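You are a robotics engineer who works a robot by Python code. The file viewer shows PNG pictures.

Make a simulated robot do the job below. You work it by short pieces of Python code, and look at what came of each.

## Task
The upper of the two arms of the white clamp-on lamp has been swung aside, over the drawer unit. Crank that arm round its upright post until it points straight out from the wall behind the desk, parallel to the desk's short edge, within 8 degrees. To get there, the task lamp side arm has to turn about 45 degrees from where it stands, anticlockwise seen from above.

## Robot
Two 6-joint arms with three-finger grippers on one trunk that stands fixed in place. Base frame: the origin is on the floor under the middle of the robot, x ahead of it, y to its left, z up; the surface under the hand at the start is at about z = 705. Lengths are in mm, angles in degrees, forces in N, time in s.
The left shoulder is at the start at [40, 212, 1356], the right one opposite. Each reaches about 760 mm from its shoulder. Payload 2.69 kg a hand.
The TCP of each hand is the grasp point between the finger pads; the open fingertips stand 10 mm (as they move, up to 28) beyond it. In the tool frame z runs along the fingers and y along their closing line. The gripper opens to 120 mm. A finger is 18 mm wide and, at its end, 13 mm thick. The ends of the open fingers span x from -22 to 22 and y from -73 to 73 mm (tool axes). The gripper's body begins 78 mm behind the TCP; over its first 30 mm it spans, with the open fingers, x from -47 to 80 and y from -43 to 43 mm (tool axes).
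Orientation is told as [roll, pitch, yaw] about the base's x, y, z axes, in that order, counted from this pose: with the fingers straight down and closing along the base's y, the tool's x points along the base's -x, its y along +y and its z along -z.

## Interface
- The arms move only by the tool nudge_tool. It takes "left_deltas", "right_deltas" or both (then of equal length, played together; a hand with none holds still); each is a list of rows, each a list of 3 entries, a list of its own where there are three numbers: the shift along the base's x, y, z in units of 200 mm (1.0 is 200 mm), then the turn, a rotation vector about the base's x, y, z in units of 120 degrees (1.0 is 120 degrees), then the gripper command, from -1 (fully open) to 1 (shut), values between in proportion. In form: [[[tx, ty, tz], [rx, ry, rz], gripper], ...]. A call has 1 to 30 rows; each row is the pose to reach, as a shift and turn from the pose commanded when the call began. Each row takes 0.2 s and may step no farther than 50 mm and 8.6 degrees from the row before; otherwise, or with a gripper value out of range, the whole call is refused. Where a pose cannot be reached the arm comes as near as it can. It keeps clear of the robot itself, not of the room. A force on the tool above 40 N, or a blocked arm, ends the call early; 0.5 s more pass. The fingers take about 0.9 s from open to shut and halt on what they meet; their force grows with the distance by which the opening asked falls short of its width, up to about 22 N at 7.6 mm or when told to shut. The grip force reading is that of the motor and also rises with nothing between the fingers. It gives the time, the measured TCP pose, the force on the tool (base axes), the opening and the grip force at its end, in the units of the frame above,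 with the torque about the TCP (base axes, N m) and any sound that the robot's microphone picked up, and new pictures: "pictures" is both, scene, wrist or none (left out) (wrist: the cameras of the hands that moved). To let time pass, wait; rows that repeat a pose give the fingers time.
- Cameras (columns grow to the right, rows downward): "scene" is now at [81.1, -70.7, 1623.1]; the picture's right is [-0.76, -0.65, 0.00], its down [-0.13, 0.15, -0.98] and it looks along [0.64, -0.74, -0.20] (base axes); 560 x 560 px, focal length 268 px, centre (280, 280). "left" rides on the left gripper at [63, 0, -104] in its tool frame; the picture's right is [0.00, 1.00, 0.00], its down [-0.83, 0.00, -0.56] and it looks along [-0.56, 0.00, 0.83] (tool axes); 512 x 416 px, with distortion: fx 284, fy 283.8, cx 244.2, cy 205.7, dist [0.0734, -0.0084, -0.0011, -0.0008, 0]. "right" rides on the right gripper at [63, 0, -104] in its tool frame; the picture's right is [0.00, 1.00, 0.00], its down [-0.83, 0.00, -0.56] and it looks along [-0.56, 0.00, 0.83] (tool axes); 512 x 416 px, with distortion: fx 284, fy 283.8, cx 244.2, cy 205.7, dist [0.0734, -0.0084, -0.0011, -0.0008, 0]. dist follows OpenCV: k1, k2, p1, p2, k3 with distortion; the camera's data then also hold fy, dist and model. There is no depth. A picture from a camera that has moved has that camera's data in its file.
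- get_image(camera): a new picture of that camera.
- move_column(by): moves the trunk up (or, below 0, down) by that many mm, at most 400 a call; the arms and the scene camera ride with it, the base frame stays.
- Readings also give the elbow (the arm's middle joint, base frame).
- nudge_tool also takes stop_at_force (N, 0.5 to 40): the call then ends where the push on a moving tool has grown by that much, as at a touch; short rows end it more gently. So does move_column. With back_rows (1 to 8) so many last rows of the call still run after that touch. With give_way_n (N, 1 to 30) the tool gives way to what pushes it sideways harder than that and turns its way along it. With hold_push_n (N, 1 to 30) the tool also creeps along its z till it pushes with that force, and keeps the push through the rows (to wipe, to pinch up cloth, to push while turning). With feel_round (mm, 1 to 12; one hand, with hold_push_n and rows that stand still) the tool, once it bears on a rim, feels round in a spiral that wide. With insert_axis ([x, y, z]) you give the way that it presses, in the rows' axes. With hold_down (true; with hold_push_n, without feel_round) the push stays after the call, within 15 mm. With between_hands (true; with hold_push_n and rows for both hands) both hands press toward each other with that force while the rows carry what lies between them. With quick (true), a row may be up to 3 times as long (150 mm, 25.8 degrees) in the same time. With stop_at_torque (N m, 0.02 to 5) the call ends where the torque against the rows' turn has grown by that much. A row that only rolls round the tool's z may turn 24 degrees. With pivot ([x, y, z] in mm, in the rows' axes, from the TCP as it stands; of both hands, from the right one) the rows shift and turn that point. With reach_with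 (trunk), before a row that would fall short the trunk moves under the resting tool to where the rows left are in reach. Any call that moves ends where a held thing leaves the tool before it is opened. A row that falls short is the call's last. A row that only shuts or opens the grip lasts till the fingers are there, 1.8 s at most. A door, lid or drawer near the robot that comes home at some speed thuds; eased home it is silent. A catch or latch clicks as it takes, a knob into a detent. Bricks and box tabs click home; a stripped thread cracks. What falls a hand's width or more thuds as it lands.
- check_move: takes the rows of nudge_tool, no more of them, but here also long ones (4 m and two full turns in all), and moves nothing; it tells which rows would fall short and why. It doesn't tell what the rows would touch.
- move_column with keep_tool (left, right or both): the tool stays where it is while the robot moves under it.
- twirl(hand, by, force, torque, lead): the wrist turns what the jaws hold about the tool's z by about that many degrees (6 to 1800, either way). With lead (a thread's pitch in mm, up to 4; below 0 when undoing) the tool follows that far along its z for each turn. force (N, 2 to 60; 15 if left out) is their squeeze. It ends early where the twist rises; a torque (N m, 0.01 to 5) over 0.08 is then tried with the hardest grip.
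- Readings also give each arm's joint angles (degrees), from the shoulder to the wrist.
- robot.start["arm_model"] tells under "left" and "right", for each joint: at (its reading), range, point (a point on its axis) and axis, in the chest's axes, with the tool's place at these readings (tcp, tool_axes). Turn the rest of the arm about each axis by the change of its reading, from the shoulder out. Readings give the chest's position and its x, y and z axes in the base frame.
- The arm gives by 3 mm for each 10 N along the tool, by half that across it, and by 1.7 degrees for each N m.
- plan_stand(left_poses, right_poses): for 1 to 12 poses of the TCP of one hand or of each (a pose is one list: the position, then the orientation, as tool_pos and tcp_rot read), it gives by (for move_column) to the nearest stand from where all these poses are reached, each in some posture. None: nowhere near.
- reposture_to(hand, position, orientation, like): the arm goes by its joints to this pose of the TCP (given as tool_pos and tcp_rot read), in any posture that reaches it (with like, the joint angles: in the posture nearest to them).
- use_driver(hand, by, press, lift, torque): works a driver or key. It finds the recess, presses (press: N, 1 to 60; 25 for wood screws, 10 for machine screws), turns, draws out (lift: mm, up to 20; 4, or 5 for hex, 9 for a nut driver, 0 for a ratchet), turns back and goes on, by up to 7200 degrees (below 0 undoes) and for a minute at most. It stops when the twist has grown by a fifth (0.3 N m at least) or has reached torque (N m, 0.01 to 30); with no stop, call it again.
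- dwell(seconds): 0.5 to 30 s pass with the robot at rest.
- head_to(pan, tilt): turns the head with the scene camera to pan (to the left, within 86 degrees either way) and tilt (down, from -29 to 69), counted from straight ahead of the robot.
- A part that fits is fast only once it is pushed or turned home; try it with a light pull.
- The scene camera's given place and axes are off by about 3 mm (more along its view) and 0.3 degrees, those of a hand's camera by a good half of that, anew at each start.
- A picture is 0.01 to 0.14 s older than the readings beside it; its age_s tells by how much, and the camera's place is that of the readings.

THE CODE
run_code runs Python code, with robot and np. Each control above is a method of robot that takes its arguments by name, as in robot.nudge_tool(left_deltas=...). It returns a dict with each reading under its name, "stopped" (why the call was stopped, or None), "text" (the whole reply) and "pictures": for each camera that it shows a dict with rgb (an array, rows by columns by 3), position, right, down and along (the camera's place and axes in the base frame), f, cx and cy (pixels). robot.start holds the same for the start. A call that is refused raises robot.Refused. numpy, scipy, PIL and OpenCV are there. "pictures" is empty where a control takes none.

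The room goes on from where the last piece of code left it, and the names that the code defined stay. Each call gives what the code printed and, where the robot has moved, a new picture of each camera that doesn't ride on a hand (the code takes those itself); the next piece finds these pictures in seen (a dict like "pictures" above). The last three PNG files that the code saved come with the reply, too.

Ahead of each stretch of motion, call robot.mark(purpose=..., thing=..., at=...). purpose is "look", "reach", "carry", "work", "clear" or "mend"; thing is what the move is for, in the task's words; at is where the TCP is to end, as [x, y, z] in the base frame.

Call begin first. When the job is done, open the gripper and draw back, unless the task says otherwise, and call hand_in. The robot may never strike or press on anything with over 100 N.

Request:
begin()

```text
The code runs in /workdir/runs/start0.
clock: 0.0
left_tool_pos: [550.3, 211.6, 1295.8]
left_tcp_rot: [0.0, 0.0, -0.1]
left_force: [-0.5, -0.3, -0.2]
left_torque: [-0.01, 0.01, -0.01]
left_grip_width: 119.8
left_grasp_force: 0.1
left_joint angles: [101.7, 0.0, 0.0, 12.3, 0.0, -114.0, 0.0]
left_elbow: [322.7, 211.0, 1445.3]
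right_tool_pos: [552.7, -212.5, 1134.6]
right_tcp_rot: [0.0, 0.2, 0.0]
right_force: [0.8, -0.4, 0.2]
right_torque: [-0.01, 0.0, 0.01]
right_grip_width: 120.3
right_grasp_force: 0.2
right_joint angles: [69.8, 0.0, 0.0, 45.4, 0.0, -115.2, 0.0]
right_elbow: [323.9, -211.9, 1279.4]
trunk travel left (down, up): [-483.0, 15.0]
chest position: [0.5, -1.3, 1355.9]
chest axes: [[1.0, 0.0, -0.0003], [0.0, 1.0, 0.0], [0.0003, 0.0, 1.0]]
head pan, tilt: [-49.4, 11.7]
at 0 s; pictures: scene
```

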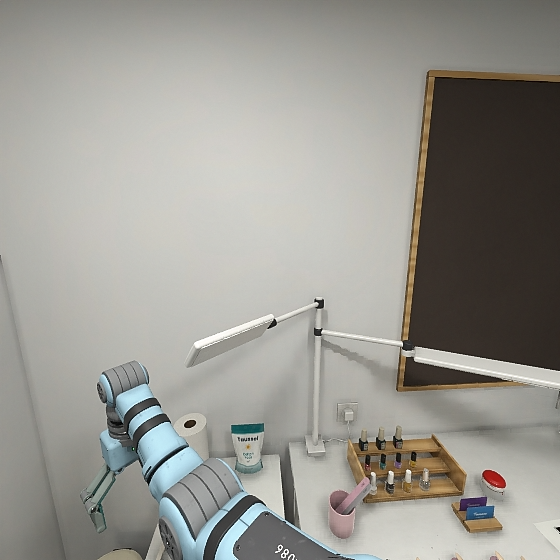

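```python
from PIL import Image
import json
print(robot.start.keys())
print(robot.start['arm_model'])
def save(p,name,scale=2,crop=None):
    im=Image.fromarray(p['rgb'])
    if crop: im=im.crop(crop)
    im=im.resize((int(im.width*scale),int(im.height*scale)),Image.LANCZOS); im.save(name)
def meta(p): return {k:v for k,v in p.items() if k!='rgb'}
r=robot.get_image(camera='scene'); print(r.keys())
S0=r['pictures']['scene']; print(meta(S0)); save(S0,'s0.png')
R0=robot.get_image(camera='right')['pictures']['right']; print(meta(R0)); save(R0,'r0.png')
L0=robot.get_image(camera='left')['pictures']['left']; print(meta(L0)); save(L0,'l0.png')
```

```text
dict_keys(['stopped', 'text', 'clock', 'left_tool_pos', 'left_tcp_rot', 'left_force', 'left_torque', 'left_grip_width', 'left_grasp_force', 'left_joint angles', 'left_elbow', 'right_tool_pos', 'right_tcp_rot', 'right_force', 'right_torque', 'right_grip_width', 'right_grasp_force', 'right_joint angles', 'right_elbow', 'trunk travel left (down, up)', 'chest position', 'chest axes', 'head pan, tilt', 'pictures', 'arm_model'])
{'left': {'at': [101.73, 0.0, 0.0, 12.33, -0.01, -114.0, -0.02], 'range': [[-66.0, 170.0], [-23.0, 147.0], [0.0, 0.0], [2.0, 144.0], [-164.0, 164.0], [-115.0, 115.0], [-172.0, 172.0]], 'point': [[39.7, 147.4, 0.1], [39.7, 212.1, 0.1], [125.8, 212.1, 18.0], [321.0, 212.1, 86.9], [402.1, 212.1, 92.8], [550.4, 212.1, 159.0], [550.5, 212.1, 104.0]], 'axis': [[0.0, -1.0, 0.0], [-0.2035, 0.0, 0.9791], [0.0, 0.0, 0.0], [0.0, -1.0, 0.0], [-0.913, 0.0, -0.4079], [0.0001, -1.0, -0.0002], [-0.0012, -0.0002, 1.0]], 'slides': [False, False, False, False, False, False, False], 'tcp': [550.7, 212.1, -61.4], 'tool_axes': [[-1.0, 0.0003, -0.0012], [0.0003, 1.0, 0.0002], [0.0012, 0.0002, -1.0]]}, 'right': {'at': [69.75, 0.0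, 0.0, 45.36, 0.0, -115.17, -0.01], 'range': [[-66.0, 170.0], [-23.0, 147.0], [0.0, 0.0], [2.0, 144.0], [-164.0, 164.0], [-115.0, 115.0], [-172.0, 172.0]], 'point': [[39.7, -147.4, 0.1], [39.7, -212.1, 0.1], [122.2, -212.1, -30.3], [324.3, -212.1, -75.3], [405.3, -212.1, -67.9], [552.3, -212.1, 1.1], [552.3, -212.1, -53.9]], 'axis': [[0.0, -1.0, 0.0], [-0.3459, 0.0, -0.9383], [0.0, 0.0, 0.0], [-0.0001, -1.0, 0.0], [0.9053, 0.0, 0.4247], [0.0, -1.0, 0.0], [-0.0007, 0.0, -1.0]], 'slides': [False, False, False, False, False, False, False], 'tcp': [552.2, -212.1, -219.3], 'tool_axes': [[-1.0, -0.0002, 0.0007], [-0.0002, 1.0, 0.0], [-0.0007, 0.0, -1.0]]}}
dict_keys(['stopped', 'text', 'taken', 'pictures'])
{'position': array([  81.1,  -70.7, 1623.1]), 'right': array([-7.592e-01, -6.508e-01,  2.000e-04]), 'down': array([-0.1322,  0.154 , -0.9792]), 'along': array([ 0.6372, -0.7435, -0.2029]), 'f': 267.5, 'cx': 280.0, 'cy': 280.0, 'age_s': 0.121}
{'position': array([ 489.4, -213.7, 1241.3]), 'right': array([-5.8e-03,  1.0e+00, -4.0e-04]), 'down': array([0.8321, 0.005 , 0.5546]), 'along': array([ 0.5546,  0.0029, -0.8321]), 'f': 284.0, 'cx': 244.2, 'cy': 205.7, 'fy': 283.8, 'dist': array([ 0.0734, -0.0084, -0.0011, -0.0008,  0.    ]), 'model': 'radial', 'age_s': 0.121}
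{'position': array([ 487.8,  213.4, 1397.3]), 'right': array([ 4.9e-03,  1.0e+00, -1.0e-04]), 'down': array([ 0.8315, -0.004 ,  0.5556]), 'along': array([ 0.5555, -0.0027, -0.8315]), 'f': 284.0, 'cx': 244.2, 'cy': 205.7, 'fy': 283.8, 'dist': array([ 0.0734, -0.0084, -0.0011, -0.0008,  0.    ]), 'model': 'radial', 'age_s': 0.13}
at 0 s; pictures: s0.png, r0.png, l0.png
```

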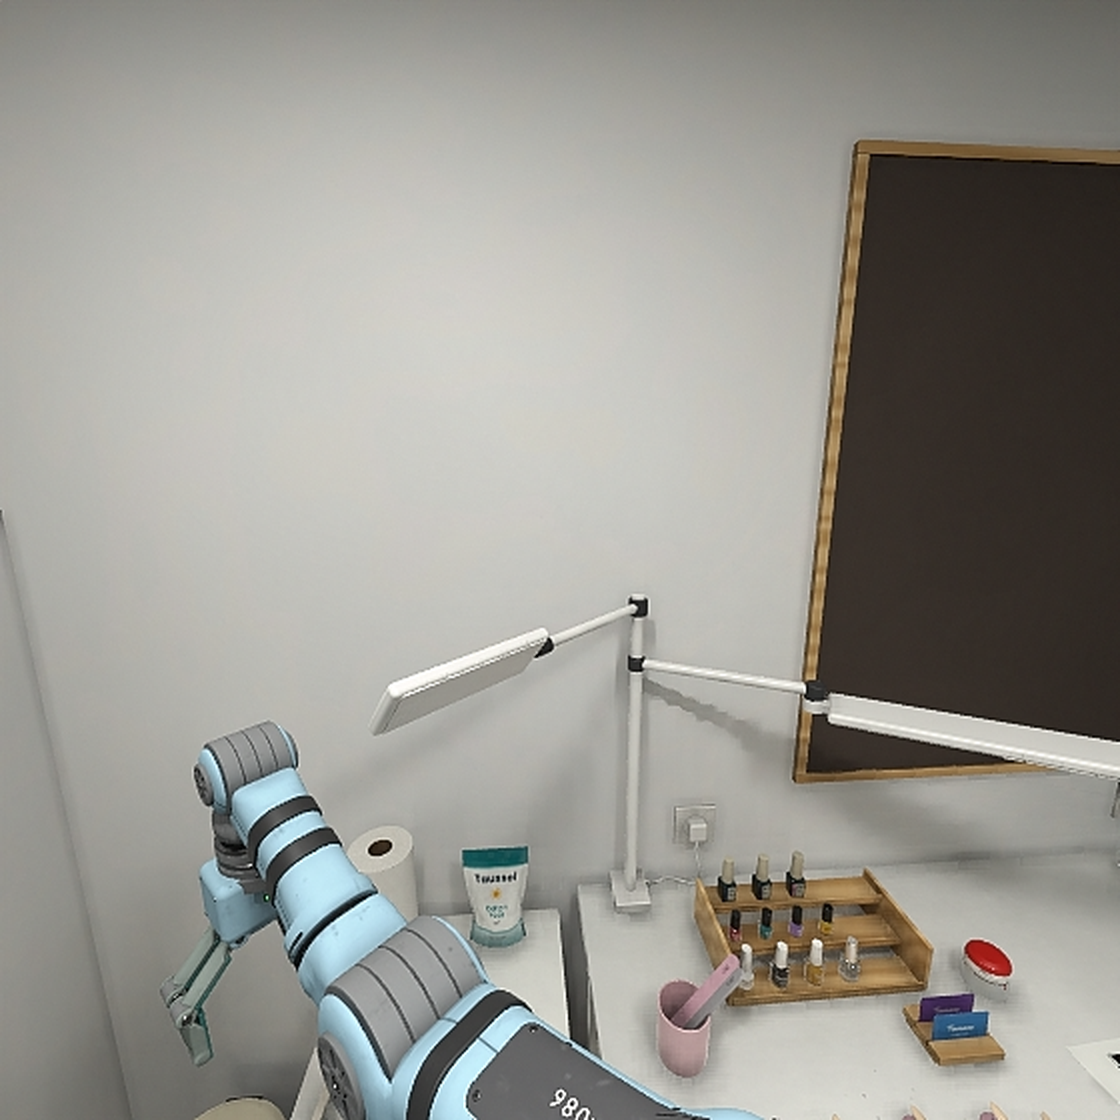

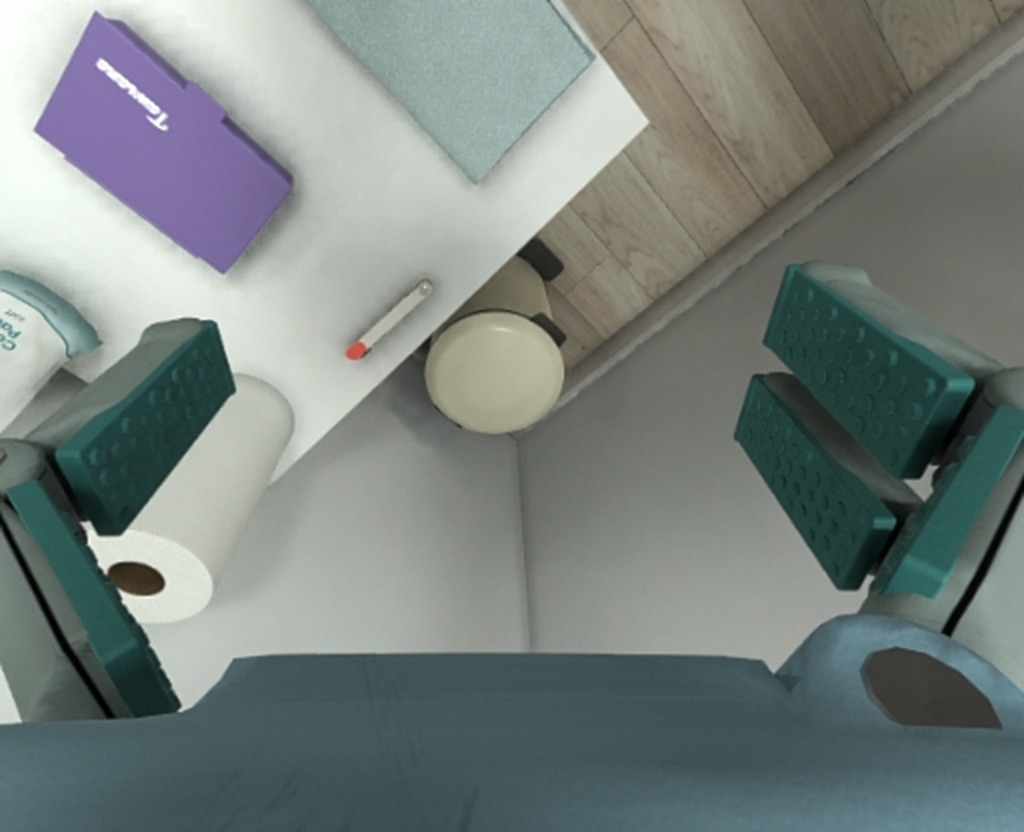

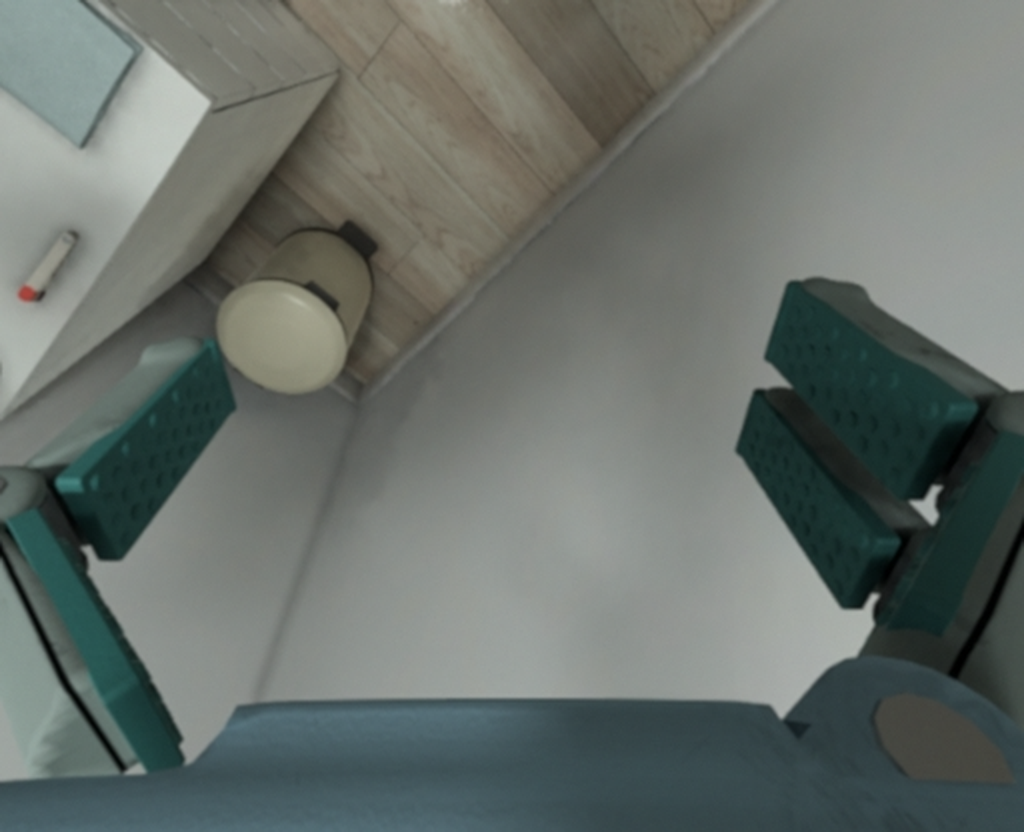

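```python
import cv2
def ray(p,u,v):
    if 'dist' in p:
        K=np.array([[p['f'],0,p['cx']],[0,p['fy'],p['cy']],[0,0,1]])
        x,y=cv2.undistortPoints(np.array([[[u,v]]],float),K,np.array(p['dist']))[0,0]
    else:
        x,y=(u-p['cx'])/p['f'],(v-p['cy'])/p['f']
    d=np.array(p['along'])+x*np.array(p['right'])+y*np.array(p['down'])
    return d/np.linalg.norm(d)
def onz(p,u,v,z):
    d=ray(p,u,v); return p['position']+d*(z-p['position'][2])/d[2]
def proj(p,X):
    d=np.array(X,float)-p['position']
    c=np.array([d@p['right'],d@p['down'],d@p['along']])
    if 'dist' in p:
        K=np.array([[p['f'],0,p['cx']],[0,p['fy'],p['cy']],[0,0,1]])
        return cv2.projectPoints(c[None],np.zeros(3),np.zeros(3),K,np.array(p['dist']))[0][0,0]
    return np.array([p['cx']+p['f']*c[0]/c[2],p['cy']+p['f']*c[1]/c[2]])
np.set_printoptions(precision=1,suppress=True)
a=onz(R0,648/2,124/2,705); b=onz(R0,272/2,482/2,705); print(a,b,np.degrees(np.arctan2(*(a-b)[1::-1])))
a=onz(L0,213/2,106/2,705); b=onz(L0,2/2,418/2,705); print(a,b,np.degrees(np.arctan2(*(a-b)[1::-1])))
print('unit back right',onz(S0,559/2,909/2,705),onz(S0,571/2,1035/2,705))
for z in (720,740,760):
    print(z,'desk corner',onz(S0,579/2,885/2,z),onz(S0,603/2,1060/2,z),onz(S0,1118/2,850/2,z),'post',onz(S0,630/2,893/2,z+15))
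save(S0,'a.png',6,(170,270,350,400))
save(S0,'b.png',6,(260,380,400,520))
```

```text
[558.  -80.3 705. ] [ 952.4 -475.6  705. ] 134.92783434147003
[563.  -76.2 705. ] [ 958.9 -475.2  705. ] 134.774334629058
unit back right [ 683.6 -770.8  705. ] [ 512.8 -601.7  705. ]
720 desk corner [ 681.  -832.7  720. ] [ 446.7 -597.3  720. ] [ -197.5 -1719.1   720. ] post [ 579.2 -871.8  735. ]
740 desk corner [ 667.7 -815.8  740. ] [ 438.6 -585.6  740. ] [ -191.4 -1682.6   740. ] post [ 567.9 -853.8  755. ]
760 desk corner [ 654.5 -798.9  760. ] [ 430.5 -573.9  760. ] [ -185.2 -1646.1   760. ] post [ 556.7 -835.7  775. ]
at 0 s; pictures: a.png, b.png
```

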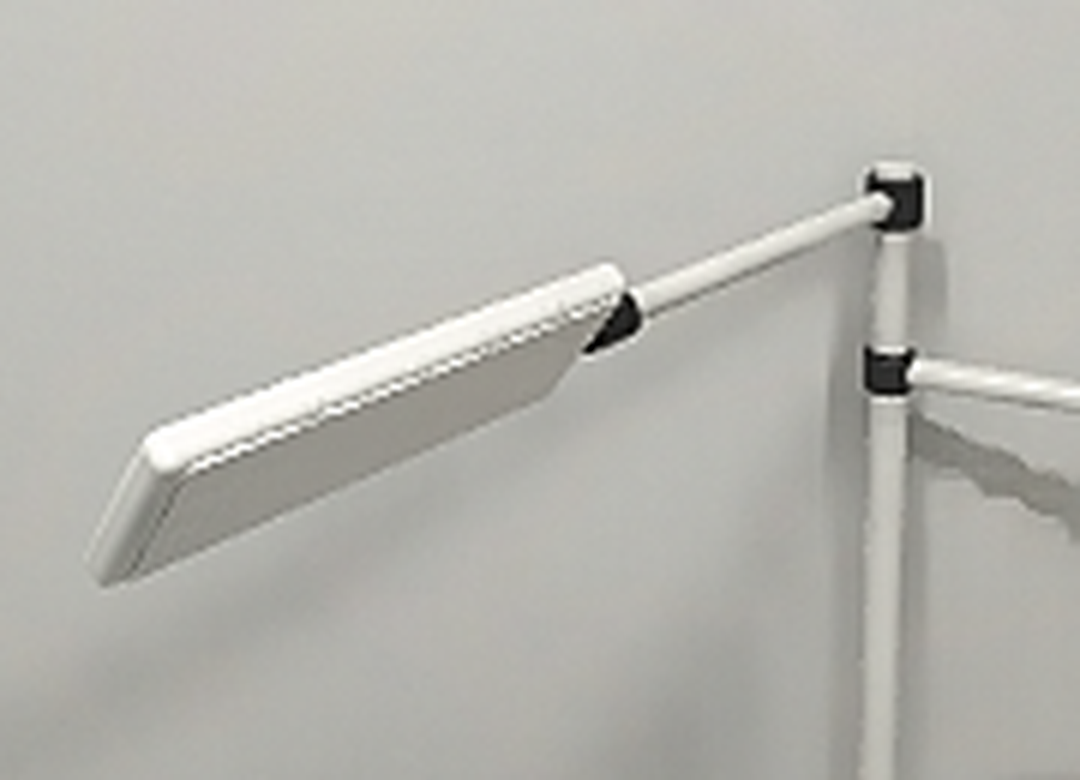

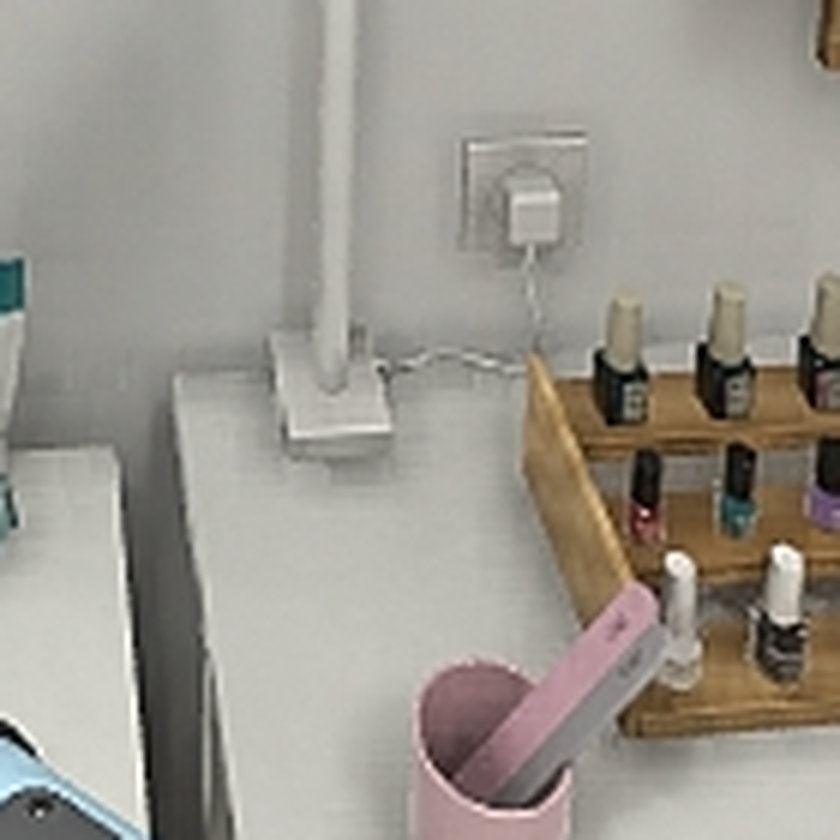

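```python
def atrange(p,u,v,xy):
    d=ray(p,u,v); t=np.linalg.norm(np.array(xy)-p['position'][:2])/np.linalg.norm(d[:2]); return p['position']+t*d
A=lambda x,y:(170+x/6-0.5,270+y/6-0.5)
B=lambda x,y:(260+x/6-0.5,380+y/6-0.5)
for zb in (740,760,780):
    post=onz(S0,*B(331,381),zb)
    hub=atrange(S0,*A(896,200),post[:2]); hub2=atrange(S0,*A(889,370),post[:2])
    print(zb,post,hub,hub2)
    for n,q in dict(rod0=(880,208),rod1=(640,308),end=(125,512)).items():
        print('  ',n,onz(S0,*A(*q),hub[2]))
    print('   lower',onz(S0,405,344,hub2[2]),onz(S0,559,378,hub2[2]-15))
```

```text
740 [ 587.2 -881.4  740. ] [ 587.8 -881.1 1341.7] [ 588.7 -880.5 1230.9]
   rod0 [ 585.9 -860.5 1341.7]
   rod1 [ 582.6 -638.3 1341.7]
   end [ 585.5 -355.3 1341.7]
   lower [ 306.1 -977.6 1230.9] [  -66.2 -1061.3  1215.9]
760 [ 575.8 -863.   760. ] [ 576.3 -862.7 1348. ] [ 577.2 -862.2 1239.8]
   rod0 [ 574.5 -842.6 1348. ]
   rod1 [ 571.2 -625.4 1348. ]
   end [ 574.1 -348.9 1348. ]
   lower [ 301.  -957.1 1239.8] [  -63.  -1039.7  1224.8]
780 [ 564.3 -844.7  780. ] [ 564.8 -844.4 1354.4] [ 565.7 -843.8 1248.7]
   rod0 [ 563.1 -824.7 1354.4]
   rod1 [ 559.9 -612.6 1354.4]
   end [ 562.6 -342.4 1354.4]
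   lower [ 295.9 -936.5 1248.7] [  -59.7 -1018.1  1233.7]
at 0 s; pictures: none, as the robot has not moved
```

```python
from scipy.spatial.transform import Rotation as Rot
from scipy.optimize import least_squares
def onplane(p,u,v,n,c):
    d=ray(p,u,v); n=np.array(n,float); return p['position']+d*(c-n@p['position'])/(n@d)
for n,q in dict(top_back=(143,440),top_front=(172,472),bot_back=(86,570),bot_front=(108,588)).items():
    print(n,onplane(S0,*A(*q),[0,1,0],-345))
print('wall corner',onz(L0,180,199,70),onz(R0,259,218,70))
M=robot.start['arm_model']['right']
def fk(q,chest=np.array([0.5,-1.3,1355.9]),M=M):
    R=np.eye(3); t=np.zeros(3); pts=[]
    for i in range(7):
        p=np.array(M['point'][i]); ax=np.array(M['axis'][i])
        pts.append(R@p+t+chest)
        if np.linalg.norm(ax)<0.5: continue
        Ri=Rot.from_rotvec(ax/np.linalg.norm(ax)*np.radians(q[i]-M['at'][i])).as_matrix()
        t=R@(p-Ri@p)+t; R=R@Ri
    return R@np.array(M['tcp'])+t+chest, R@np.array(M['tool_axes']).T, np.array(pts)
idx=[0,1,3,4,5,6]
lo=np.array([M['range'][i][0] for i in idx]); hi=np.array([M['range'][i][1] for i in idx])
def full(x): 
    q=np.zeros(7); q[idx]=x; return q
def ik(P,R,q0,chest=np.array([0.5,-1.3,1355.9])):
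    def f(x):
        p,r,_=fk(full(x),chest); return np.r_[p-P,200*Rot.from_matrix(r@R.T).as_rotvec()]
    s=least_squares(f,np.clip(np.array(q0)[idx],lo+1e-3,hi-1e-3),bounds=(lo,hi))
    return full(s.x),np.linalg.norm(s.fun)
q0=np.array(robot.start['right_joint angles'])
print(fk(q0))
```

```text
top_back [ 551.9 -345.  1383.9]
top_front [ 534.9 -345.  1377.4]
bot_back [ 597.9 -345.  1318.2]
bot_front [ 583.  -345.  1316.5]
wall corner [1328.5 -144.5   70. ] [1345.1 -133.7   70. ]
(array([ 552.9, -213.4, 1137.2]), array([[-1., -0.,  0.],
       [-0.,  1., -0.],
       [-0., -0., -1.]]), array([[  40.2, -148.7, 1356. ],
       [  40.2, -213.4, 1356. ],
       [ 122.7, -213.4, 1325.7],
       [ 324.9, -213.4, 1280.8],
       [ 405.9, -213.4, 1288.4],
       [ 552.7, -213.4, 1357.6],
       [ 552.8, -213.4, 1302.6]]))
at 0 s; pictures: none, as the robot has not moved
```

```python
post=np.array([565,-846.]); zarm=1353.; Lend=503.; tilt=53.
def frame(th,t=None):
    t=np.radians(tilt if t is None else t); th=np.radians(th)
    er=np.array([np.cos(th),np.sin(th),0]); ec=np.array([np.sin(th),-np.cos(th),0])
    ew=np.cos(t)*ec-np.sin(t)*np.array([0,0,1.]); en=np.sin(t)*ec+np.cos(t)*np.array([0,0,1.])
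    return er,ew,en
def grasp(th,a,sgn=1,rg=None,w=0):
    er,ew,en=frame(th); a=np.radians(a)
    z=-np.cos(a)*er+np.sin(a)*ew; y=sgn*en; x=np.cross(y,z)
    rg=Lend-25 if rg is None else rg
    return np.r_[post,zarm]+rg*er+w*ew,np.c_[x,y,z]
for dz in (0,-100,-200):
  ch=np.array([0.5,-1.3,1355.9+dz])
  for a in (0,20,35,50,70,90):
    q=q0.copy(); print('dz',dz,'a',a)
    for th in (90,105,120,135):
        P,R=grasp(th,a,1,w=-15*np.sin(np.radians(a)))
        q,e=ik(P,R,q,ch); pts=fk(q,ch)[2]
        print('   ',th,q,round(e,1),'elbow',pts[3],'wrist',pts[5])
```

```text
15.   110.4] 105.2 elbow [   8.8 -500.5 1413.2] wrist [ 133.5 -327.1 1523.7]
dz 0 a 35
    90 [  69.8   -3.9    0.    75.2  -60.  -101.    75.6] 0.0 elbow [ 324.2 -193.5 1281. ] wrist [ 483.7 -187.4 1460.8]
    105 [  54.6    1.7    0.   125.4  -52.6 -115.    42.3] 13.9 elbow [ 295.2 -221.9 1209.1] wrist [ 322.6 -218.5 1448. ]
    120 [  49.7    0.8    0.   144.   -62.8 -115.    21.7] 95.3 elbow [ 281.7 -217.3 1187.6] wrist [ 251.9 -214.9 1426.2]
    135 [  57.7    2.1    0.   144.   -77.6 -115.     0.8] 206.9 elbow [ 302.5 -224.  1222.8] wrist [ 240.1 -217.5 1454.9]
dz 0 a 50
    90 [  72.4    2.1    0.    81.8  -41.4 -110.3   71.5] 0.0 elbow [ 327.8 -224.1 1293.9] wrist [ 456.5 -226.3 1497. ]
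    105 [  53.8    1.4    0.   125.6  -47.6 -115.    45.4] 60.6 elbow [ 293.  -220.5 1205.2] wrist [ 323.  -217.6 1443.8]
    120 [  54.3   -8.7    0.   144.   -72.  -115.    11.5] 135.4 elbow [ 291.7 -168.8 1209.6] wrist [ 244.5 -195.7 1443.9]
    135 [  78.   -10.9    0.   144.  -102.7 -115.   -33.9] 234.0 elbow [ 327.5 -158.2 1323.2] wrist [ 191.4 -191.5 1518.6]
dz 0 a 70
    90 [  76.1   12.5    0.    80.3  -12.4 -115.    76.4] 18.0 elbow [ 324.6 -277.  1314.3] wrist [ 443.9 -291.6 1522.6]
    105 [  55.    58.3    0.   121.2   60.5 -115.   103.2] 36.1 elbow [ 182.3 -462.8 1290.3] wrist [ 264.5 -377.5 1499.6]
    120 [  51.5   90.     0.   117.6   94.7 -104.4   94.5] 24.5 elbow [  57.5 -506.5 1377.7] wrist [ 197.2 -420.2 1553.3]
    135 [  51.   100.5    0.    80.2  108.5 -115.    47.6] 70.9 elbow [  16.2 -501.6 1411.1] wrist [ 151.7 -568.3 1598.2]
dz 0 a 90
    90 [  78.3   25.5    0.    74.9   23.  -115.    83.5] 17.6 elbow [ 304.8 -339.6 1329.4] wrist [ 428.9 -378.  1531.7]
    105 [  61.1   57.8    0.   105.2   75.4 -115.    98.5] 18.6 elbow [ 190.5 -461.4 1304.8] wrist [ 288.4 -430.8 1522.3]
    120 [  47.9   90.     0.    97.8  110.1 -104.6   77.5] 14.8 elbow [  58.8 -506.5 1376.5] wrist [ 219.9 -501.4 1555. ]
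    135 [  32.9  104.2    0.    64.7  123.8 -115.    32.4] 44.3 elbow [  24.3 -497.6 1431.4] wrist [ 178.6 -620.9 1568.6]
dz -100 a 0
    90 [ 95.   -7.1   0.   12.  -91.4 -96.5 109.9] 1.9 elbow [ 327.5 -177.3 1309.1] wrist [ 562.2 -147.8 1352.5]
    105 [ 58.3  -9.8   0.  108.1 -84.7 -83.5  49.7] 0.0 elbow [ 300.4 -163.3 1127.7] wrist [ 384.2 -171.4 1352.9]
    120 [  60.2   12.2    0.   144.   -56.5 -111.2   20.2] 15.0 elbow [ 302.5 -275.4 1137.5] wrist [ 233.4 -237.9 1364.8]
    135 [  62.4  102.2    0.   144.    60.7 -115.   102.7] 63.4 elbow [  -2.1 -499.9 1309.3] wrist [ 106.5 -326.9 1436.2]
dz -100 a 20
    90 [ 86.   -6.5   0.   50.3 -75.1 -97.1  82.5] 0.0 elbow [ 332.7 -180.5 1263.5] wrist [ 516.5 -160.9 1417.3]
    105 [  69.1   -4.2    0.   113.3  -67.4 -105.4   35.8] 0.0 elbow [ 323.1 -191.7 1177.5] wrist [ 340.9 -196.8 1417.3]
    120 [  67.4    2.5    0.   143.8  -65.  -115.     8.5] 55.1 elbow [ 321.2 -226.4 1169. ] wrist [ 221.4 -218.5 1387.7]
    135 [  82.4    2.6    0.   144.   -81.3 -115.   -16.5] 159.5 elbow [ 334.1 -226.8 1244.7] wrist [ 180.4 -218.6 1429.4]
dz -100 a 35
    90 [  87.9   -3.4    0.    60.   -59.6 -103.3   73.6] 0.0 elbow [ 333.6 -196.  1273.1] wrist [ 483.7 -187.4 1460.8]
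    105 [  73.5   -0.8    0.   113.   -59.2 -115.    34.8] 24.8 elbow [ 329.1 -209.5 1199.3] wrist [ 329.4 -210.3 1439.7]
    120 [  71.8   -5.5    0.   142.   -73.8 -115.     1.3] 97.7 elbow [ 326.  -185.3 1191.3] wrist [ 216.7 -201.7 1404.8]
    135 [  92.6   -5.6    0.   144.   -96.1 -115.   -36. ] 188.1 elbow [ 330.4 -185.  1297. ] wrist [ 147.  -202.1 1451.6]
dz -100 a 50
    90 [  91.4    1.8    0.    64.1  -42.3 -110.9   70.1] 0.0 elbow [ 332.4 -222.4 1291. ] wrist [ 456.5 -226.3 1497. ]
    105 [  73.4   -0.8    0.   111.9  -54.9 -115.    38.2] 73.2 elbow [ 329.  -209.4 1199. ] wrist [ 334.4 -210.2 1439.4]
    120 [  75.1  -12.8    0.   142.4  -82.  -115.    -5.7] 140.9 elbow [ 323.5 -148.4 1209.2] wrist [ 204.2 -186.6 1414.4]
    135 [ 101.    -9.2    0.   144.  -108.9 -115.   -53.5] 218.3 elbow [ 318.9 -166.4 1338.5] wrist [ 116.3 -194.7 1464.9]
dz -100 a 70
    90 [  98.8   10.3    0.    56.5  -17.  -115.    73.4] 10.3 elbow [ 320.9 -265.9 1327.7] wrist [ 443.1 -293.6 1532.9]
    105 [ 134.2   20.     0.     2.   -11.4 -111.3   57.1] 93.6 elbow [ 218.2 -313.6 1468. ] wrist [ 393.1 -395.5 1611.3]
    120 [ 144.5   37.3    0.     2.    -8.8 -115.    28. ] 125.1 elbow [ 153.1 -391.  1461.9] wrist [ 279.5 -536.2 1606. ]
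    135 [ 160.9   53.2    0.     2.   -20.2 -115.    -0.9] 120.1 elbow [  71.6 -448.  1431.1] wrist [ 136.9 -639.8 1560.5]
dz -100 a 90
    90 [ 105.    19.2    0.    45.2    7.9 -115.    75.3] 8.5 elbow [ 300.3 -309.9 1354.6] wrist [ 432.9 -371.8 1545.4]
    105 [ 133.6   28.     0.     2.     4.5 -115.    51.1] 64.3 elbow [ 208.5 -350.9 1454.7] wrist [ 375.  -463.3 1586.8]
    120 [ 140.8   41.6    0.     2.     2.1 -115.    27. ] 114.7 elbow [ 157.3 -407.9 1443.5] wrist [ 285.6 -566.9 1570.3]
    135 [ 155.1   54.3    0.     2.   -15.7 -115.    -0.9] 139.3 elbow [  87.1 -451.3 1423. ] wrist [ 163.5 -645.8 1542. ]
dz -200 a 0
    90 [105.1  -6.9   0.   12.  -90.9 -92.5  99.8] 19.9 elbow [ 313.9 -178.4 1258.7] wrist [ 537.4 -149.8 1342.6]
    105 [ 77.2  -8.2   0.   96.2 -83.2 -87.4  43.2] 0.0 elbow [ 329.3 -171.7 1118.9] wrist [ 384.2 -171.4 1352.9]
    120 [  81.8   10.8    0.   133.6  -55.6 -113.3    9.3] 0.0 elbow [ 329.1 -268.3 1142.6] wrist [ 215.8 -241.2 1353. ]
    135 [  83.6   24.7    0.   138.2  -49.4 -115.     9.4] 101.2 elbow [ 307.8 -336.1 1154.1] wrist [ 183.6 -269.2 1348.8]
dz -200 a 20
    90 [113.3  -5.6   0.   12.  -70.9 -93.   93.4] 7.3 elbow [ 297.1 -185.  1297. ] wrist [ 507.  -161.8 1412.1]
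    105 [  88.7   -3.2    0.    96.1  -67.2 -107.7   34.1] 0.0 elbow [ 333.4 -196.9 1176.9] wrist [ 340.9 -196.8 1417.3]
    120 [  88.4    4.1    0.   124.5  -64.3 -115.     6.7] 54.7 elbow [ 333.2 -234.6 1175.4] wrist [ 227.1 -226.4 1391. ]
    135 [  95.7    9.1    0.   131.9  -70.6 -115.   -12.4] 148.7 elbow [ 325.5 -259.5 1212.3] wrist [ 169.4 -237.6 1393.9]
dz -200 a 35
    90 [119.1  -2.8   0.   12.  -55.5 -94.   88.2] 2.6 elbow [ 282.6 -199.2 1322.6] wrist [ 480.5 -187.6 1458.6]
    105 [ 136.4    3.     0.     2.   -44.6 -104.    72.1] 81.9 elbow [ 221.9 -228.5 1387.2] wrist [ 400.9 -240.9 1547.3]
    120 [ 154.3   18.9    0.     2.   -33.2 -113.6   40.9] 128.0 elbow [ 135.5 -308.2 1417.9] wrist [ 251.2 -385.7 1613.9]
    135 [ 170.    37.4    0.     2.7  -29.9 -115.     9.9] 110.9 elbow [  53.3 -391.6 1390. ] wrist [ 102.5 -537.4 1574.8]
dz -200 a 50
    90 [123.9   1.4   0.   12.  -40.1 -95.5  83.2] 2.3 elbow [ 267.9 -220.5 1342.5] wrist [ 453.8 -226.2 1494.9]
    105 [ 140.9    8.8    0.     2.   -30.8 -106.5   64.6] 67.6 elbow [ 201.4 -258.2 1398.2] wrist [ 365.8 -294.8 1569.9]
    120 [ 155.7   24.2    0.     2.   -24.3 -115.    36. ] 99.2 elbow [ 125.  -333.4 1411.1] wrist [ 232.6 -431.5 1602.5]
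    135 [ 170.    40.     0.     2.   -26.5 -115.     8.4] 84.4 elbow [  51.8 -401.9 1381.8] wrist [ 102.7 -556.1 1559.3]
dz -200 a 70
    90 [128.2   8.4   0.   12.  -20.2 -97.8  77.6] 8.2 elbow [ 250.9 -256.  1357.2] wrist [ 423.  -290.7 1521.5]
    105 [ 143.9   16.6    0.     2.   -14.4 -110.6   58.2] 43.0 elbow [ 183.4 -297.3 1399.2] wrist [ 334.4 -366.  1573.3]
    120 [ 155.    30.     0.     2.   -13.3 -115.    33.5] 75.1 elbow [ 122.3 -359.9 1397.8] wrist [ 227.5 -479.7 1577.8]
    135 [ 169.    42.9    0.     2.   -22.1 -115.     7.8] 89.0 elbow [  53.9 -413.  1372. ] wrist [ 106.2 -576.3 1540.6]
dz -200 a 90
    90 [ 129.7   16.     0.    12.    -0.8 -100.3   73.9] 20.1 elbow [ 239.3 -294.  1357.3] wrist [ 402.  -359.8 1521.8]
    105 [ 144.    24.     0.     2.     1.2 -115.    55.6] 15.4 elbow [ 175.3 -332.4 1388.9] wrist [ 319.8 -429.8 1554.7]
    120 [ 152.6   34.8    0.     2.    -1.5 -115.    34.5] 84.8 elbow [ 126.4 -380.9 1382.3] wrist [ 234.1 -517.8 1548.1]
    135 [ 165.3   45.1    0.     2.   -16.3 -115.     9.1] 130.7 elbow [  65.8 -421.1 1363.1] wrist [ 127.4 -590.9 1521.8]
at 0 s; pictures: none, as the robot has not moved
```

```python
def rodgrasp(th,rg,phi,lam):
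    th_=np.radians(th); er=np.array([np.cos(th_),np.sin(th_),0]); ec=np.array([np.sin(th_),-np.cos(th_),0]); up=np.array([0,0,1.])
    phi,lam=np.radians([phi,lam])
    d=np.cos(phi)*ec+np.sin(phi)*up
    z=np.cos(lam)*d-np.sin(lam)*er
    x=-np.cos(lam)*er-np.sin(lam)*d
    y=np.cross(z,x)
    return np.r_[post,zarm]+rg*er,np.c_[x,y,z]
def lamp_pts(th):
    er,ew,en=frame(th); H=np.r_[post,zarm]
    return np.array([H+r*er+w*ew+n*en for r in np.linspace(245,Lend,10) for w in (-42,0,42) for n in (-9,9)])
def segd(P,a,b):
    t=np.clip((P-a)@(b-a)/((b-a)@(b-a)),0,1); return np.linalg.norm(P-a-t[:,None]*(b-a),axis=1).min()
def clear(q,ch,th):
    p,R,pts=fk(q,ch); Lp=lamp_pts(th)
    return np.array([segd(Lp,pts[1],pts[3])-65,segd(Lp,pts[3],pts[5])-55,segd(Lp,pts[5],p-90*R[:,2])-50])
for dz in (-150,-200):
  ch=np.array([0.5,-1.3,1355.9+dz])
  for rg,phi,lam in ((180,20,25),(180,30,25),(180,20,30),(180,30,30),(170,10,25),(180,35,35)):
    q=np.array([60,40,0,50,60,30,0.]); print('dz',dz,rg,phi,lam)
    for th in (90,112,135):
        P,R=rodgrasp(th,rg,phi,lam)
        q,e=ik(P,R,q,ch); pts=fk(q,ch)[2]
        print('   ',th,q,round(e,1),'elb',pts[3],'clr',clear(q,ch,th))
```

```text
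dz -150 180 20 25
    90 [  66.6   52.3    0.    54.4   47.8  -20.7 -101.6] 0.0 elb [ 215.9 -445.2 1160.3] clr [321.2 127.8  26.3]
    112 [  70.1   65.3    0.    39.5  108.   -46.  -147.7] 0.0 elb [ 164.9 -479.6 1190.4] clr [210.9 127.8  26.3]
    135 [  96.3   69.6    0.    12.   100.1  -74.6 -157.7] 51.4 elb [ 138.8 -488.1 1244.8] clr [43.8 50.4  4.5]
dz -150 180 30 25
    90 [  64.4   50.4    0.    50.6   77.2   -7.4 -127.2] 0.0 elb [ 220.5 -439.4 1150.2] clr [323.3 135.1  27.5]
    112 [  62.1   64.7    0.    41.2  129.7  -38.1 -158.4] 0.0 elb [ 163.8 -478.4 1172. ] clr [221.6 135.1  27.5]
    135 [  88.3   69.1    0.    12.   116.5  -71.5 -157.8] 45.1 elb [ 145.4 -487.3 1230.5] clr [48.8 56.   8.7]
dz -150 180 20 30
    90 [ 66.   50.5   0.   57.8  25.5 -22.2 -80.9] 0.0 elb [ 221.9 -439.5 1155.5] clr [319.1 119.5  21.2]
    112 [  59.9   67.9    0.    51.   104.9  -35.3 -135.3] 0.0 elb [ 149.7 -484.9 1174.6] clr [231.6 119.5  21.2]
    135 [  97.8   69.3    0.    12.    96.9  -72.5 -156.9] 39.2 elb [ 139.  -487.6 1247.5] clr [41.9 48.2  5.6]
dz -150 180 30 30
    90 [ 63.7  48.8   0.   54.3  12.8  -8.4 -63.8] 0.0 elb [ 225.4 -434.1 1145.2] clr [322.3 126.9  21.9]
    112 [  53.    67.2    0.    52.2  128.4  -25.6 -149.4] 0.0 elb [ 147.6 -483.6 1159.7] clr [240.4 126.8  21.9]
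    135 [  89.8   69.     0.    12.   113.2  -69.4 -156.8] 32.9 elb [ 145.3 -487.  1233.4] clr [46.7 53.6  7.8]
dz -150 170 10 25
    90 [  75.3   52.     0.    49.6   44.5  -33.6 -108.5] 0.0 elb [ 222.  -444.2 1187.1] clr [301.4 121.2  23.8]
    112 [ 100.4   60.6    0.    15.9   78.6  -59.2 -156.9] 0.0 elb [ 176.6 -468.8 1259.2] clr [157.9 121.2  23.8]
    135 [ 104.2   68.7    0.    12.    83.8  -75.9 -158.6] 63.5 elb [ 136.8 -486.4 1259.1] clr [36.9 42.5 -1.3]
dz -150 180 35 35
    90 [ 64.1  45.5   0.   53.6 -42.  -10.1  -9.5] 0.0 elb [ 237.  -422.6 1141.3] clr [315.7 116.6  16.1]
    112 [ 46.1  67.6   0.   59.8 -45.9  12.1  31.7] 0.0 elb [ 140.  -484.4 1148.5] clr [251.  116.6  16.1]
    135 [ 88.   68.4   0.   12.  -62.7  65.7  24.1] 17.8 elb [ 149.1 -485.9 1230. ] clr [46.7 53.6  8.3]
dz -200 180 20 25
    90 [  79.9   49.3    0.    47.8   45.8  -26.4 -109. ] 0.0 elb [ 233.3 -435.6 1149.6] clr [313.4 127.8  26.3]
    112 [  92.8   60.5    0.    28.2   88.4  -53.3 -147.4] 0.0 elb [ 183.1 -468.5 1190.7] clr [193.7 127.8  26.3]
    135 [ 108.6   67.3    0.    12.    87.8  -73.2 -153.1] 57.3 elb [ 138.4 -483.8 1218.4] clr [62.2 65.   4.4]
dz -200 180 30 25
    90 [  76.    48.5    0.    45.6   65.4  -13.3 -122.7] 0.0 elb [ 235.4 -432.9 1136. ] clr [320.2 135.1  27.5]
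    112 [  80.3   61.4    0.    34.5  109.2  -43.7 -150.9] 0.0 elb [ 183.1 -470.8 1159.6] clr [213.7 135.1  27.5]
    135 [ 101.2   67.4    0.    12.   103.4  -69.8 -152.9] 49.4 elb [ 145.3 -484.  1205. ] clr [68.5 72.5  9.6]
dz -200 180 20 30
    90 [ 78.6  47.6   0.   51.4  27.7 -26.7 -92. ] 0.0 elb [ 239.5 -429.8 1144.2] clr [311.8 119.5  21.2]
    112 [  80.3   62.5    0.    43.5   86.1  -45.  -132.1] 0.0 elb [ 178.2 -473.5 1160.4] clr [217.9 119.5  21.2]
    135 [ 110.2   66.9    0.    12.    84.3  -71.2 -152.2] 45.5 elb [ 138.6 -483.  1221.7] clr [59.7 61.9  4.3]
dz -200 180 30 30
    90 [ 74.9  46.9   0.   49.5  27.9 -12.9 -86. ] 0.0 elb [ 240.9 -427.3 1130.7] clr [319.  126.8  21.9]
    112 [  70.4   63.3    0.    47.1  104.2  -33.2 -136.8] 0.0 elb [ 173.4 -475.3 1138. ] clr [234.8 126.8  21.9]
    135 [ 102.9   67.1    0.    12.    99.5  -67.7 -151.8] 37.7 elb [ 145.1 -483.5 1208.5] clr [65.8 69.3  8.8]
dz -200 170 10 25
    90 [  90.9   48.2    0.    39.2   39.6  -37.1 -116.1] 0.0 elb [ 235.2 -431.8 1186.8] clr [290.2 121.2  23.8]
    112 [ 113.3   57.7    0.    12.    65.3  -58.1 -153.7] 9.1 elb [ 173.2 -461.1 1243.3] clr [167.  119.9  21.1]
    135 [ 115.    66.1    0.    12.    73.3  -74.7 -154.5] 71.0 elb [ 136.2 -481.3 1231.4] clr [54.3 55.2 -1.8]
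dz -200 180 35 35
    90 [ 74.5  44.    0.   49.3 -16.4 -10.4 -41.4] 0.0 elb [ 250.9 -416.9 1126.4] clr [313.5 116.6  16.1]
    112 [  62.1   63.9    0.    56.    98.7  -20.3 -122.8] 0.0 elb [ 166.9 -476.7 1120.2] clr [250.1 116.6  16.1]
    135 [ 101.3   66.6    0.    12.   102.8  -63.9 -150.4] 22.2 elb [ 148.7 -482.5 1206. ] clr [65.7 69.1  8.2]
at 0 s; pictures: none, as the robot has not moved
```

```python
sh=np.array([40.2,-213.4])
out=[]
for rg in (180,200):
  for phi in (35,45,55,65):
    for lam in (30,35,40,45):
        ds=[]
        for th in (90,135):
            P,R=rodgrasp(th,rg,phi,lam); W=P-220.4*R[:,2]; ds.append(np.linalg.norm(W[:2]-sh))
        out.append((max(ds),rg,phi,lam,*ds,W[2]))
for o in sorted(out)[:10]: print(np.array(o))
for dz in (-100,-150):
  ch=np.array([0.5,-1.3,1355.9+dz])
  for rg,phi,lam in ((440,37,0),(400,37,0),(400,37,15),(350,37,15),(300,37,20)):
    q=np.array([40,40,0,90,60,-30,-100.]); print('dz',dz,rg,phi,lam)
    for th in (90,112,135):
        P,R=rodgrasp(th,rg,phi,lam)
        q,e=ik(P,R,q,ch); pts=fk(q,ch)[2]
        print('   ',th,q,round(e,1),'elb',pts[3],'clr',clear(q,ch,th))
def tri(*obs):
    Am=np.zeros((3,3)); b=np.zeros(3)
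    for p,u,v in obs:
        d=ray(p,u,v); Q=np.eye(3)-np.outer(d,d); Am+=Q; b+=Q@p['position']
    X=np.linalg.solve(Am,b); return X,[proj(p,X)-np.array([u,v]) for p,u,v in obs]
print('paper roll top',tri((R0,68,289),(S0,190,423.3)))
```

```text
[ 498.7  200.    45.    45.   498.5  498.7 1242.8]
[ 505.5  200.    35.    45.   484.1  505.5 1263.6]
[ 515.3  200.    45.    40.   499.   515.3 1233.6]
[ 515.9  200.    55.    45.   515.9  491.3 1225.3]
[ 517.3  180.    45.    45.   509.9  517.3 1242.8]
[ 517.5  200.    55.    40.   517.5  507.2 1214.7]
[ 522.8  200.    35.    40.   483.8  522.8 1256.2]
[ 523.8  200.    55.    35.   520.8  523.8 1205.1]
[ 523.9  180.    35.    45.   495.8  523.9 1263.6]
[ 526.9  180.    55.    45.   526.9  510.2 1225.3]
dz -100 440 37 0
    90 [ 34.3  40.5   0.   95.7 -26.   -4.  -23.7] 0.0 elb [ 188.7 -403.6 1087.3] clr [386.7 156.5  31.2]
    112 [-15.2  90.    0.   95.1  70.8  64.4 -69.3] 49.6 elb [  66.9 -506.5 1248.7] clr [251.8 134.9  10.6]
    135 [-14.5  90.    0.   34.   47.3 114.5   0.3] 51.9 elb [  67.  -506.5 1249.1] clr [104.3 109.5  41.6]
dz -100 400 37 0
    90 [ 34.8  45.5   0.   88.7  28.9   3.2 -73.3] 0.0 elb [ 180.3 -422.5 1103.2] clr [383.7 156.7  31.8]
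    112 [-12.6  90.    0.   84.2  63.5  63.4 -56. ] 36.2 elb [  67.2 -506.5 1249.9] clr [251.3 141.7  19.9]
    135 [-14.5  90.    0.   35.5  47.6 108.3  -0.7] 25.0 elb [  67.  -506.5 1249.1] clr [104.3 108.8  36.9]
dz -100 400 37 15
    90 [ 36.1  36.9   0.   96.7 -40.3 -19.5 -13.5] 0.0 elb [ 200.9 -389.2 1082.9] clr [379.5 149.2  28.2]
    112 [-15.4  90.    0.  103.8 -84.2 -61.7  88.5] 51.5 elb [  66.9 -506.5 1248.7] clr [251.8 126.6   5.5]
    135 [ -29.5   92.5    0.    36.5 -118.  -106.4  172. ] 64.6 elb [  70.6 -506.2 1253.5] clr [ 98.8 105.8  45.3]
dz -100 350 37 15
    90 [  36.7   43.5    0.    88.1  125.7   13.7 -172. ] 1.1 elb [ 189.5 -415.2 1102.1] clr [377.4 149.5  29.3]
    112 [-12.6  90.    0.   87.8  83.   55.7 -70.7] 37.6 elb [  67.2 -506.5 1249.9] clr [251.3 135.8  15.3]
    135 [-14.1  90.    0.   35.5  47.3  94.4  -0.4] 30.3 elb [  67.1 -506.5 1249.2] clr [104.1 108.6  37.1]
dz -100 300 37 20
    90 [  39.7   45.7    0.    80.6  120.    13.8 -163.8] 0.0 elb [ 192.2 -423.2 1116.2] clr [366.3 143.5  25.6]
    112 [ -9.5  90.    0.   81.3  83.1  48.3 -66. ] 22.6 elb [  67.5 -506.5 1251.4] clr [250.7 137.2  20.6]
    135 [-11.2  90.    0.   38.1  45.5  82.4  -1. ] 10.9 elb [  67.4 -506.5 1250.6] clr [103.1 105.2  29.3]
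dz -150 440 37 0
    90 [ 42.2  40.8   0.   96.1  18.6 -10.6 -67.7] 0.0 elb [ 209.8 -404.7 1060. ] clr [386.5 156.5  31.2]
    112 [ -2.4  90.    0.   93.3  65.9  53.7 -60.8] 55.1 elb [  67.9 -506.5 1204.8] clr [272.6 125.2   1.6]
    135 [ 12.8  90.    0.   32.6  27.1 106.8  13.3] 52.2 elb [  67.2 -506.5 1212.1] clr [122.3 125.9  38.3]
dz -150 400 37 0
    90 [ 42.7  45.8   0.   89.2  52.5  -5.1 -96.7] 0.0 elb [ 199.  -423.6 1074.6] clr [385.8 156.7  31.8]
    112 [  0.1  90.    0.   82.6  55.6  53.6 -46. ] 40.0 elb [  67.9 -506.5 1206. ] clr [272.2 135.6  15.8]
    135 [  8.2  90.    0.   34.4  30.8 101.2  10.2] 25.9 elb [  67.6 -506.5 1210. ] clr [123.1 126.   35.4]
dz -150 400 37 15
    90 [ 44.   37.    0.   96.9 -20.4 -22.8 -34. ] 0.0 elb [ 222.8 -389.8 1057. ] clr [377.7 149.2  28.2]
    112 [ -3.   90.    0.  104.6 -79.  -50.2  85.2] 57.4 elb [  67.9 -506.5 1204.6] clr [272.7 115.2  -5.6]
    135 [ -19.7   95.     0.    37.5 -121.4 -100.8  172. ] 74.6 elb [  74.9 -505.4 1220.8] clr [111.4 116.6  38.8]
dz -150 350 37 15
    90 [ 44.6  43.8   0.   88.7 -21.6 -15.5 -25.6] 0.0 elb [ 208.6 -416.1 1074.7] clr [378.4 149.1  29.1]
    112 [  -0.4   90.     0.    86.8 -101.1  -43.8  113.8] 42.0 elb [  67.9 -506.5 1205.9] clr [272.2 129.4   9.4]
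    135 [ -20.9   96.     0.    38.3 -119.4  -93.4  172. ] 44.9 elb [  77.  -504.9 1224.8] clr [107.5 112.   33.2]
dz -150 300 37 20
    90 [ 47.5  45.8   0.   80.7 -28.5 -14.  -17. ] 0.0 elb [ 209.7 -423.6 1088.6] clr [369.  143.6  25.6]
    112 [   2.6   90.     0.    80.7 -102.2  -36.4  118.2] 24.9 elb [  67.9 -506.5 1207.3] clr [271.7 133.7  15.8]
    135 [ -21.2   97.2    0.    39.4 -117.8  -83.   172. ] 28.7 elb [  79.3 -504.2 1230.1] clr [102.8 106.1  28.1]
paper roll top (array([ 862.2, -492. ,  928.5]), [array([-0. ,  1.5]), array([0.4, 0.6])])
at 0 s; pictures: none, as the robot has not moved
```

```python
def ik3(W,ch,x0=(50,40,70)):
    def f(x):
        q=np.array([x[0],x[1],0,x[2],0,0,0]); return fk(q,ch)[2][5]-W
    s=least_squares(f,x0,bounds=([-66,-23,2],[170,89,144])); return s.x,np.linalg.norm(s.fun)
# analytic position ik
Pp=np.array(M['point']); S_=Pp[1]; u0=Pp[3]-S_; f0=Pp[5]-Pp[3]; ax2=np.array(M['axis'][1])
el=np.linspace(8,144,600)
wv=np.array([u0+Rot.from_rotvec(np.array([0,-1,0])*np.radians(e-M['at'][3])).apply(f0) for e in el])
dist=np.linalg.norm(wv,axis=1); off=wv@ax2
print(dist[:40:5])
def quick(W,dz):
    d=W-np.array([40.2,-213.4,1356+dz]); D=np.linalg.norm(d)
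    if D>dist.max() or D<dist.min(): return None
    e=np.interp(D,dist[::-1],el[::-1]); o=np.interp(e,el,off); al=np.sqrt(D*D-o*o)
    s=-d[1]/al
    if abs(s)>1: return None
    return e,np.degrees(np.arcsin(s))
res=[]
for kind,rgs,phis in (('rod',(190,205),range(20,91,5)),('head',range(280,481,20),(37,))):
  res=[]
  for rg in rgs:
    for phi in phis:
      for lam in range(0,61,5):
        Ws=[]
        for th in (88,100,112,124,137):
            P,R=rodgrasp(th,rg,phi,lam); Ws.append(P-220.4*R[:,2])
        for dz in range(0,-401,-50):
            v=[quick(W,dz) for W in Ws]
            if any(x is None for x in v): continue
            v=np.array(v); m=min(v[:,0].min()-12,144-v[:,0].max(),(90-v[:,1].max())*1.5)
            res.append((m,rg,phi,lam,dz,v[:,0].min(),v[:,1].max()))
  print(kind)
  for lam in range(0,61,5):
      rr=sorted([r for r in res if r[3]==lam],reverse=True)[:3]
      for r in rr: print(np.array(r))
```

```text
[534.6 534.7 534.8 534.9 534.9 534.8 534.7 534.6]
rod
[  20.1  205.    55.    35.  -150.    32.1   73.9]
[  17.  205.   55.   35. -200.   29.   72.]
[  16.8  205.    55.    35.  -100.    28.8   71.9]
[ 21.5 205.   50.   40.  -50.   37.9  75.7]
[  20.5  205.    55.    40.  -200.    32.5   75.8]
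[  18.5  205.    55.    40.  -100.    34.4   77.6]
[  24.7  205.    45.    45.  -250.    36.7   71.4]
[  22.5  190.    45.    45.  -200.    35.8   75. ]
[ 21.4 190.   50.   45.  -50.   33.4  74.6]
[  26.6  205.    35.    50.  -250.    38.6   70.1]
[  24.   205.    40.    50.  -250.    36.    70.9]
[ 22.3 190.   45.   50.    0.   34.9  75.1]
[  26.3  190.    20.    55.  -200.    38.4   72.5]
[  23.8  190.    25.    55.  -200.    42.5   74.1]
[  21.9  190.    30.    55.  -200.    41.1   75.4]
[  21.8  190.    20.    60.  -200.    33.8   72.5]
[  21.3  190.    25.    60.  -200.    33.3   74.7]
[  19.5  190.    30.    60.  -200.    31.5   77. ]
head
[  29.6  480.    37.     0.  -400.    46.6   70.2]
[  22.9  460.    37.     0.  -400.    34.9   67.5]
[  15.4  420.    37.     0.  -350.    27.4   79.3]
[  30.2  460.    37.     5.  -400.    46.3   69.9]
[  26.3  480.    37.     5.  -400.    54.7   72.5]
[  22.4  440.    37.     5.  -400.    34.4   67.2]
[  31.7  440.    37.    10.  -400.    46.    68.9]
[  28.   460.    37.    10.  -400.    54.6   71.3]
[  24.6  480.    37.    10.  -400.    61.5   73.6]
[  33.8  420.    37.    15.  -400.    45.8   67.4]
[  30.5  440.    37.    15.  -400.    54.4   69.6]
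[  27.6  460.    37.    15.  -400.    61.4   71.6]
[  33.8  420.    37.    20.  -400.    54.1   67.5]
[  33.4  400.    37.    20.  -400.    45.4   65.5]
[  31.3  440.    37.    20.  -400.    61.2   69.1]
[  37.6  400.    37.    25.  -400.    53.7   64.9]
[  34.4  420.    37.    25.  -400.    60.8   67. ]
[  32.8  380.    37.    25.  -400.    44.8   63.3]
[  40.2  380.    37.    30.  -400.    53.    63.2]
[  36.9  400.    37.    30.  -400.    56.4   65.4]
[  33.8  420.    37.    30.  -400.    58.5   67.4]
[  37.7  380.    37.    35.  -400.    49.7   63.5]
[  36.9  400.    37.    35.  -400.    52.2   65.4]
[  34.5  420.    37.    35.  -400.    54.1   67. ]
[  35.7  420.    37.    40.  -400.    47.7   65.7]
[  35.7  300.    37.    40.  -350.    47.8   66.2]
[  35.2  440.    37.    40.  -400.    48.8   66.5]
[  29.9  300.    37.    45.  -350.    41.9   66.9]
[  29.   320.    37.    45.  -350.    46.4   70.7]
[  27.5  460.    37.    45.  -400.    39.5   63.7]
[  25.8  320.    37.    50.  -350.    37.8   70.1]
[  24.3  340.    37.    50.  -350.    41.8   73.8]
[  20.2  300.    37.    50.  -350.    32.2   66.8]
[  20.3  360.    37.    55.  -350.    32.3   74.4]
[  19.   380.    37.    55.  -350.    35.    77.3]
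[  18.9  480.    37.    55.  -350.    35.7   77.4]
[  10.   280.    37.    60.  -300.    22.    79.7]
at 0 s; pictures: none, as the robot has not moved
```

```python
robot.mark(purpose="look",thing="upper arm of the white clamp-on lamp and the desk below it",at=[552.7,-212.5,1134.6])
r=robot.head_to(pan=-62,tilt=33)
print(r['text'])
S1=r['pictures']['scene']; print(meta(S1)); save(S1,'s1.png')
```

```text
clock: 1.2
left_tool_pos: [550.4, 211.6, 1295.8]
left_tcp_rot: [0.0, 0.0, -0.1]
left_force: [0.5, -0.2, 0.3]
left_torque: [0.03, 0.01, -0.02]
left_grip_width: 119.8
left_grasp_force: 0.1
left_joint angles: [101.7, 0.0, 0.0, 12.3, 0.0, -114.0, 0.0]
left_elbow: [322.7, 211.0, 1445.3]
right_tool_pos: [552.7, -212.5, 1134.5]
right_tcp_rot: [0.0, 0.2, 0.0]
right_force: [0.4, 0.0, 0.3]
right_torque: [-0.01, -0.01, 0.04]
right_grip_width: 120.3
right_grasp_force: 0.0
right_joint angles: [69.8, 0.0, 0.0, 45.4, 0.0, -115.2, 0.0]
right_elbow: [323.9, -211.9, 1279.4]
trunk travel left (down, up): [-483.0, 15.0]
chest position: [0.5, -1.3, 1355.9]
chest axes: [[1.0, 0.0, -0.0003], [0.0, 1.0, 0.0], [0.0003, 0.0, 1.0]]
head pan, tilt: [-62.0, 33.1]
{'position': array([  62.3,  -78.6, 1588.7]), 'right': array([-0.9, -0.5,  0. ]), 'down': array([-0.3,  0.5, -0.8]), 'along': array([ 0.4, -0.7, -0.5]), 'f': 267.5, 'cx': 280.0, 'cy': 280.0, 'age_s': 0.133}
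at 1 s; pictures: scene, s1.png
```

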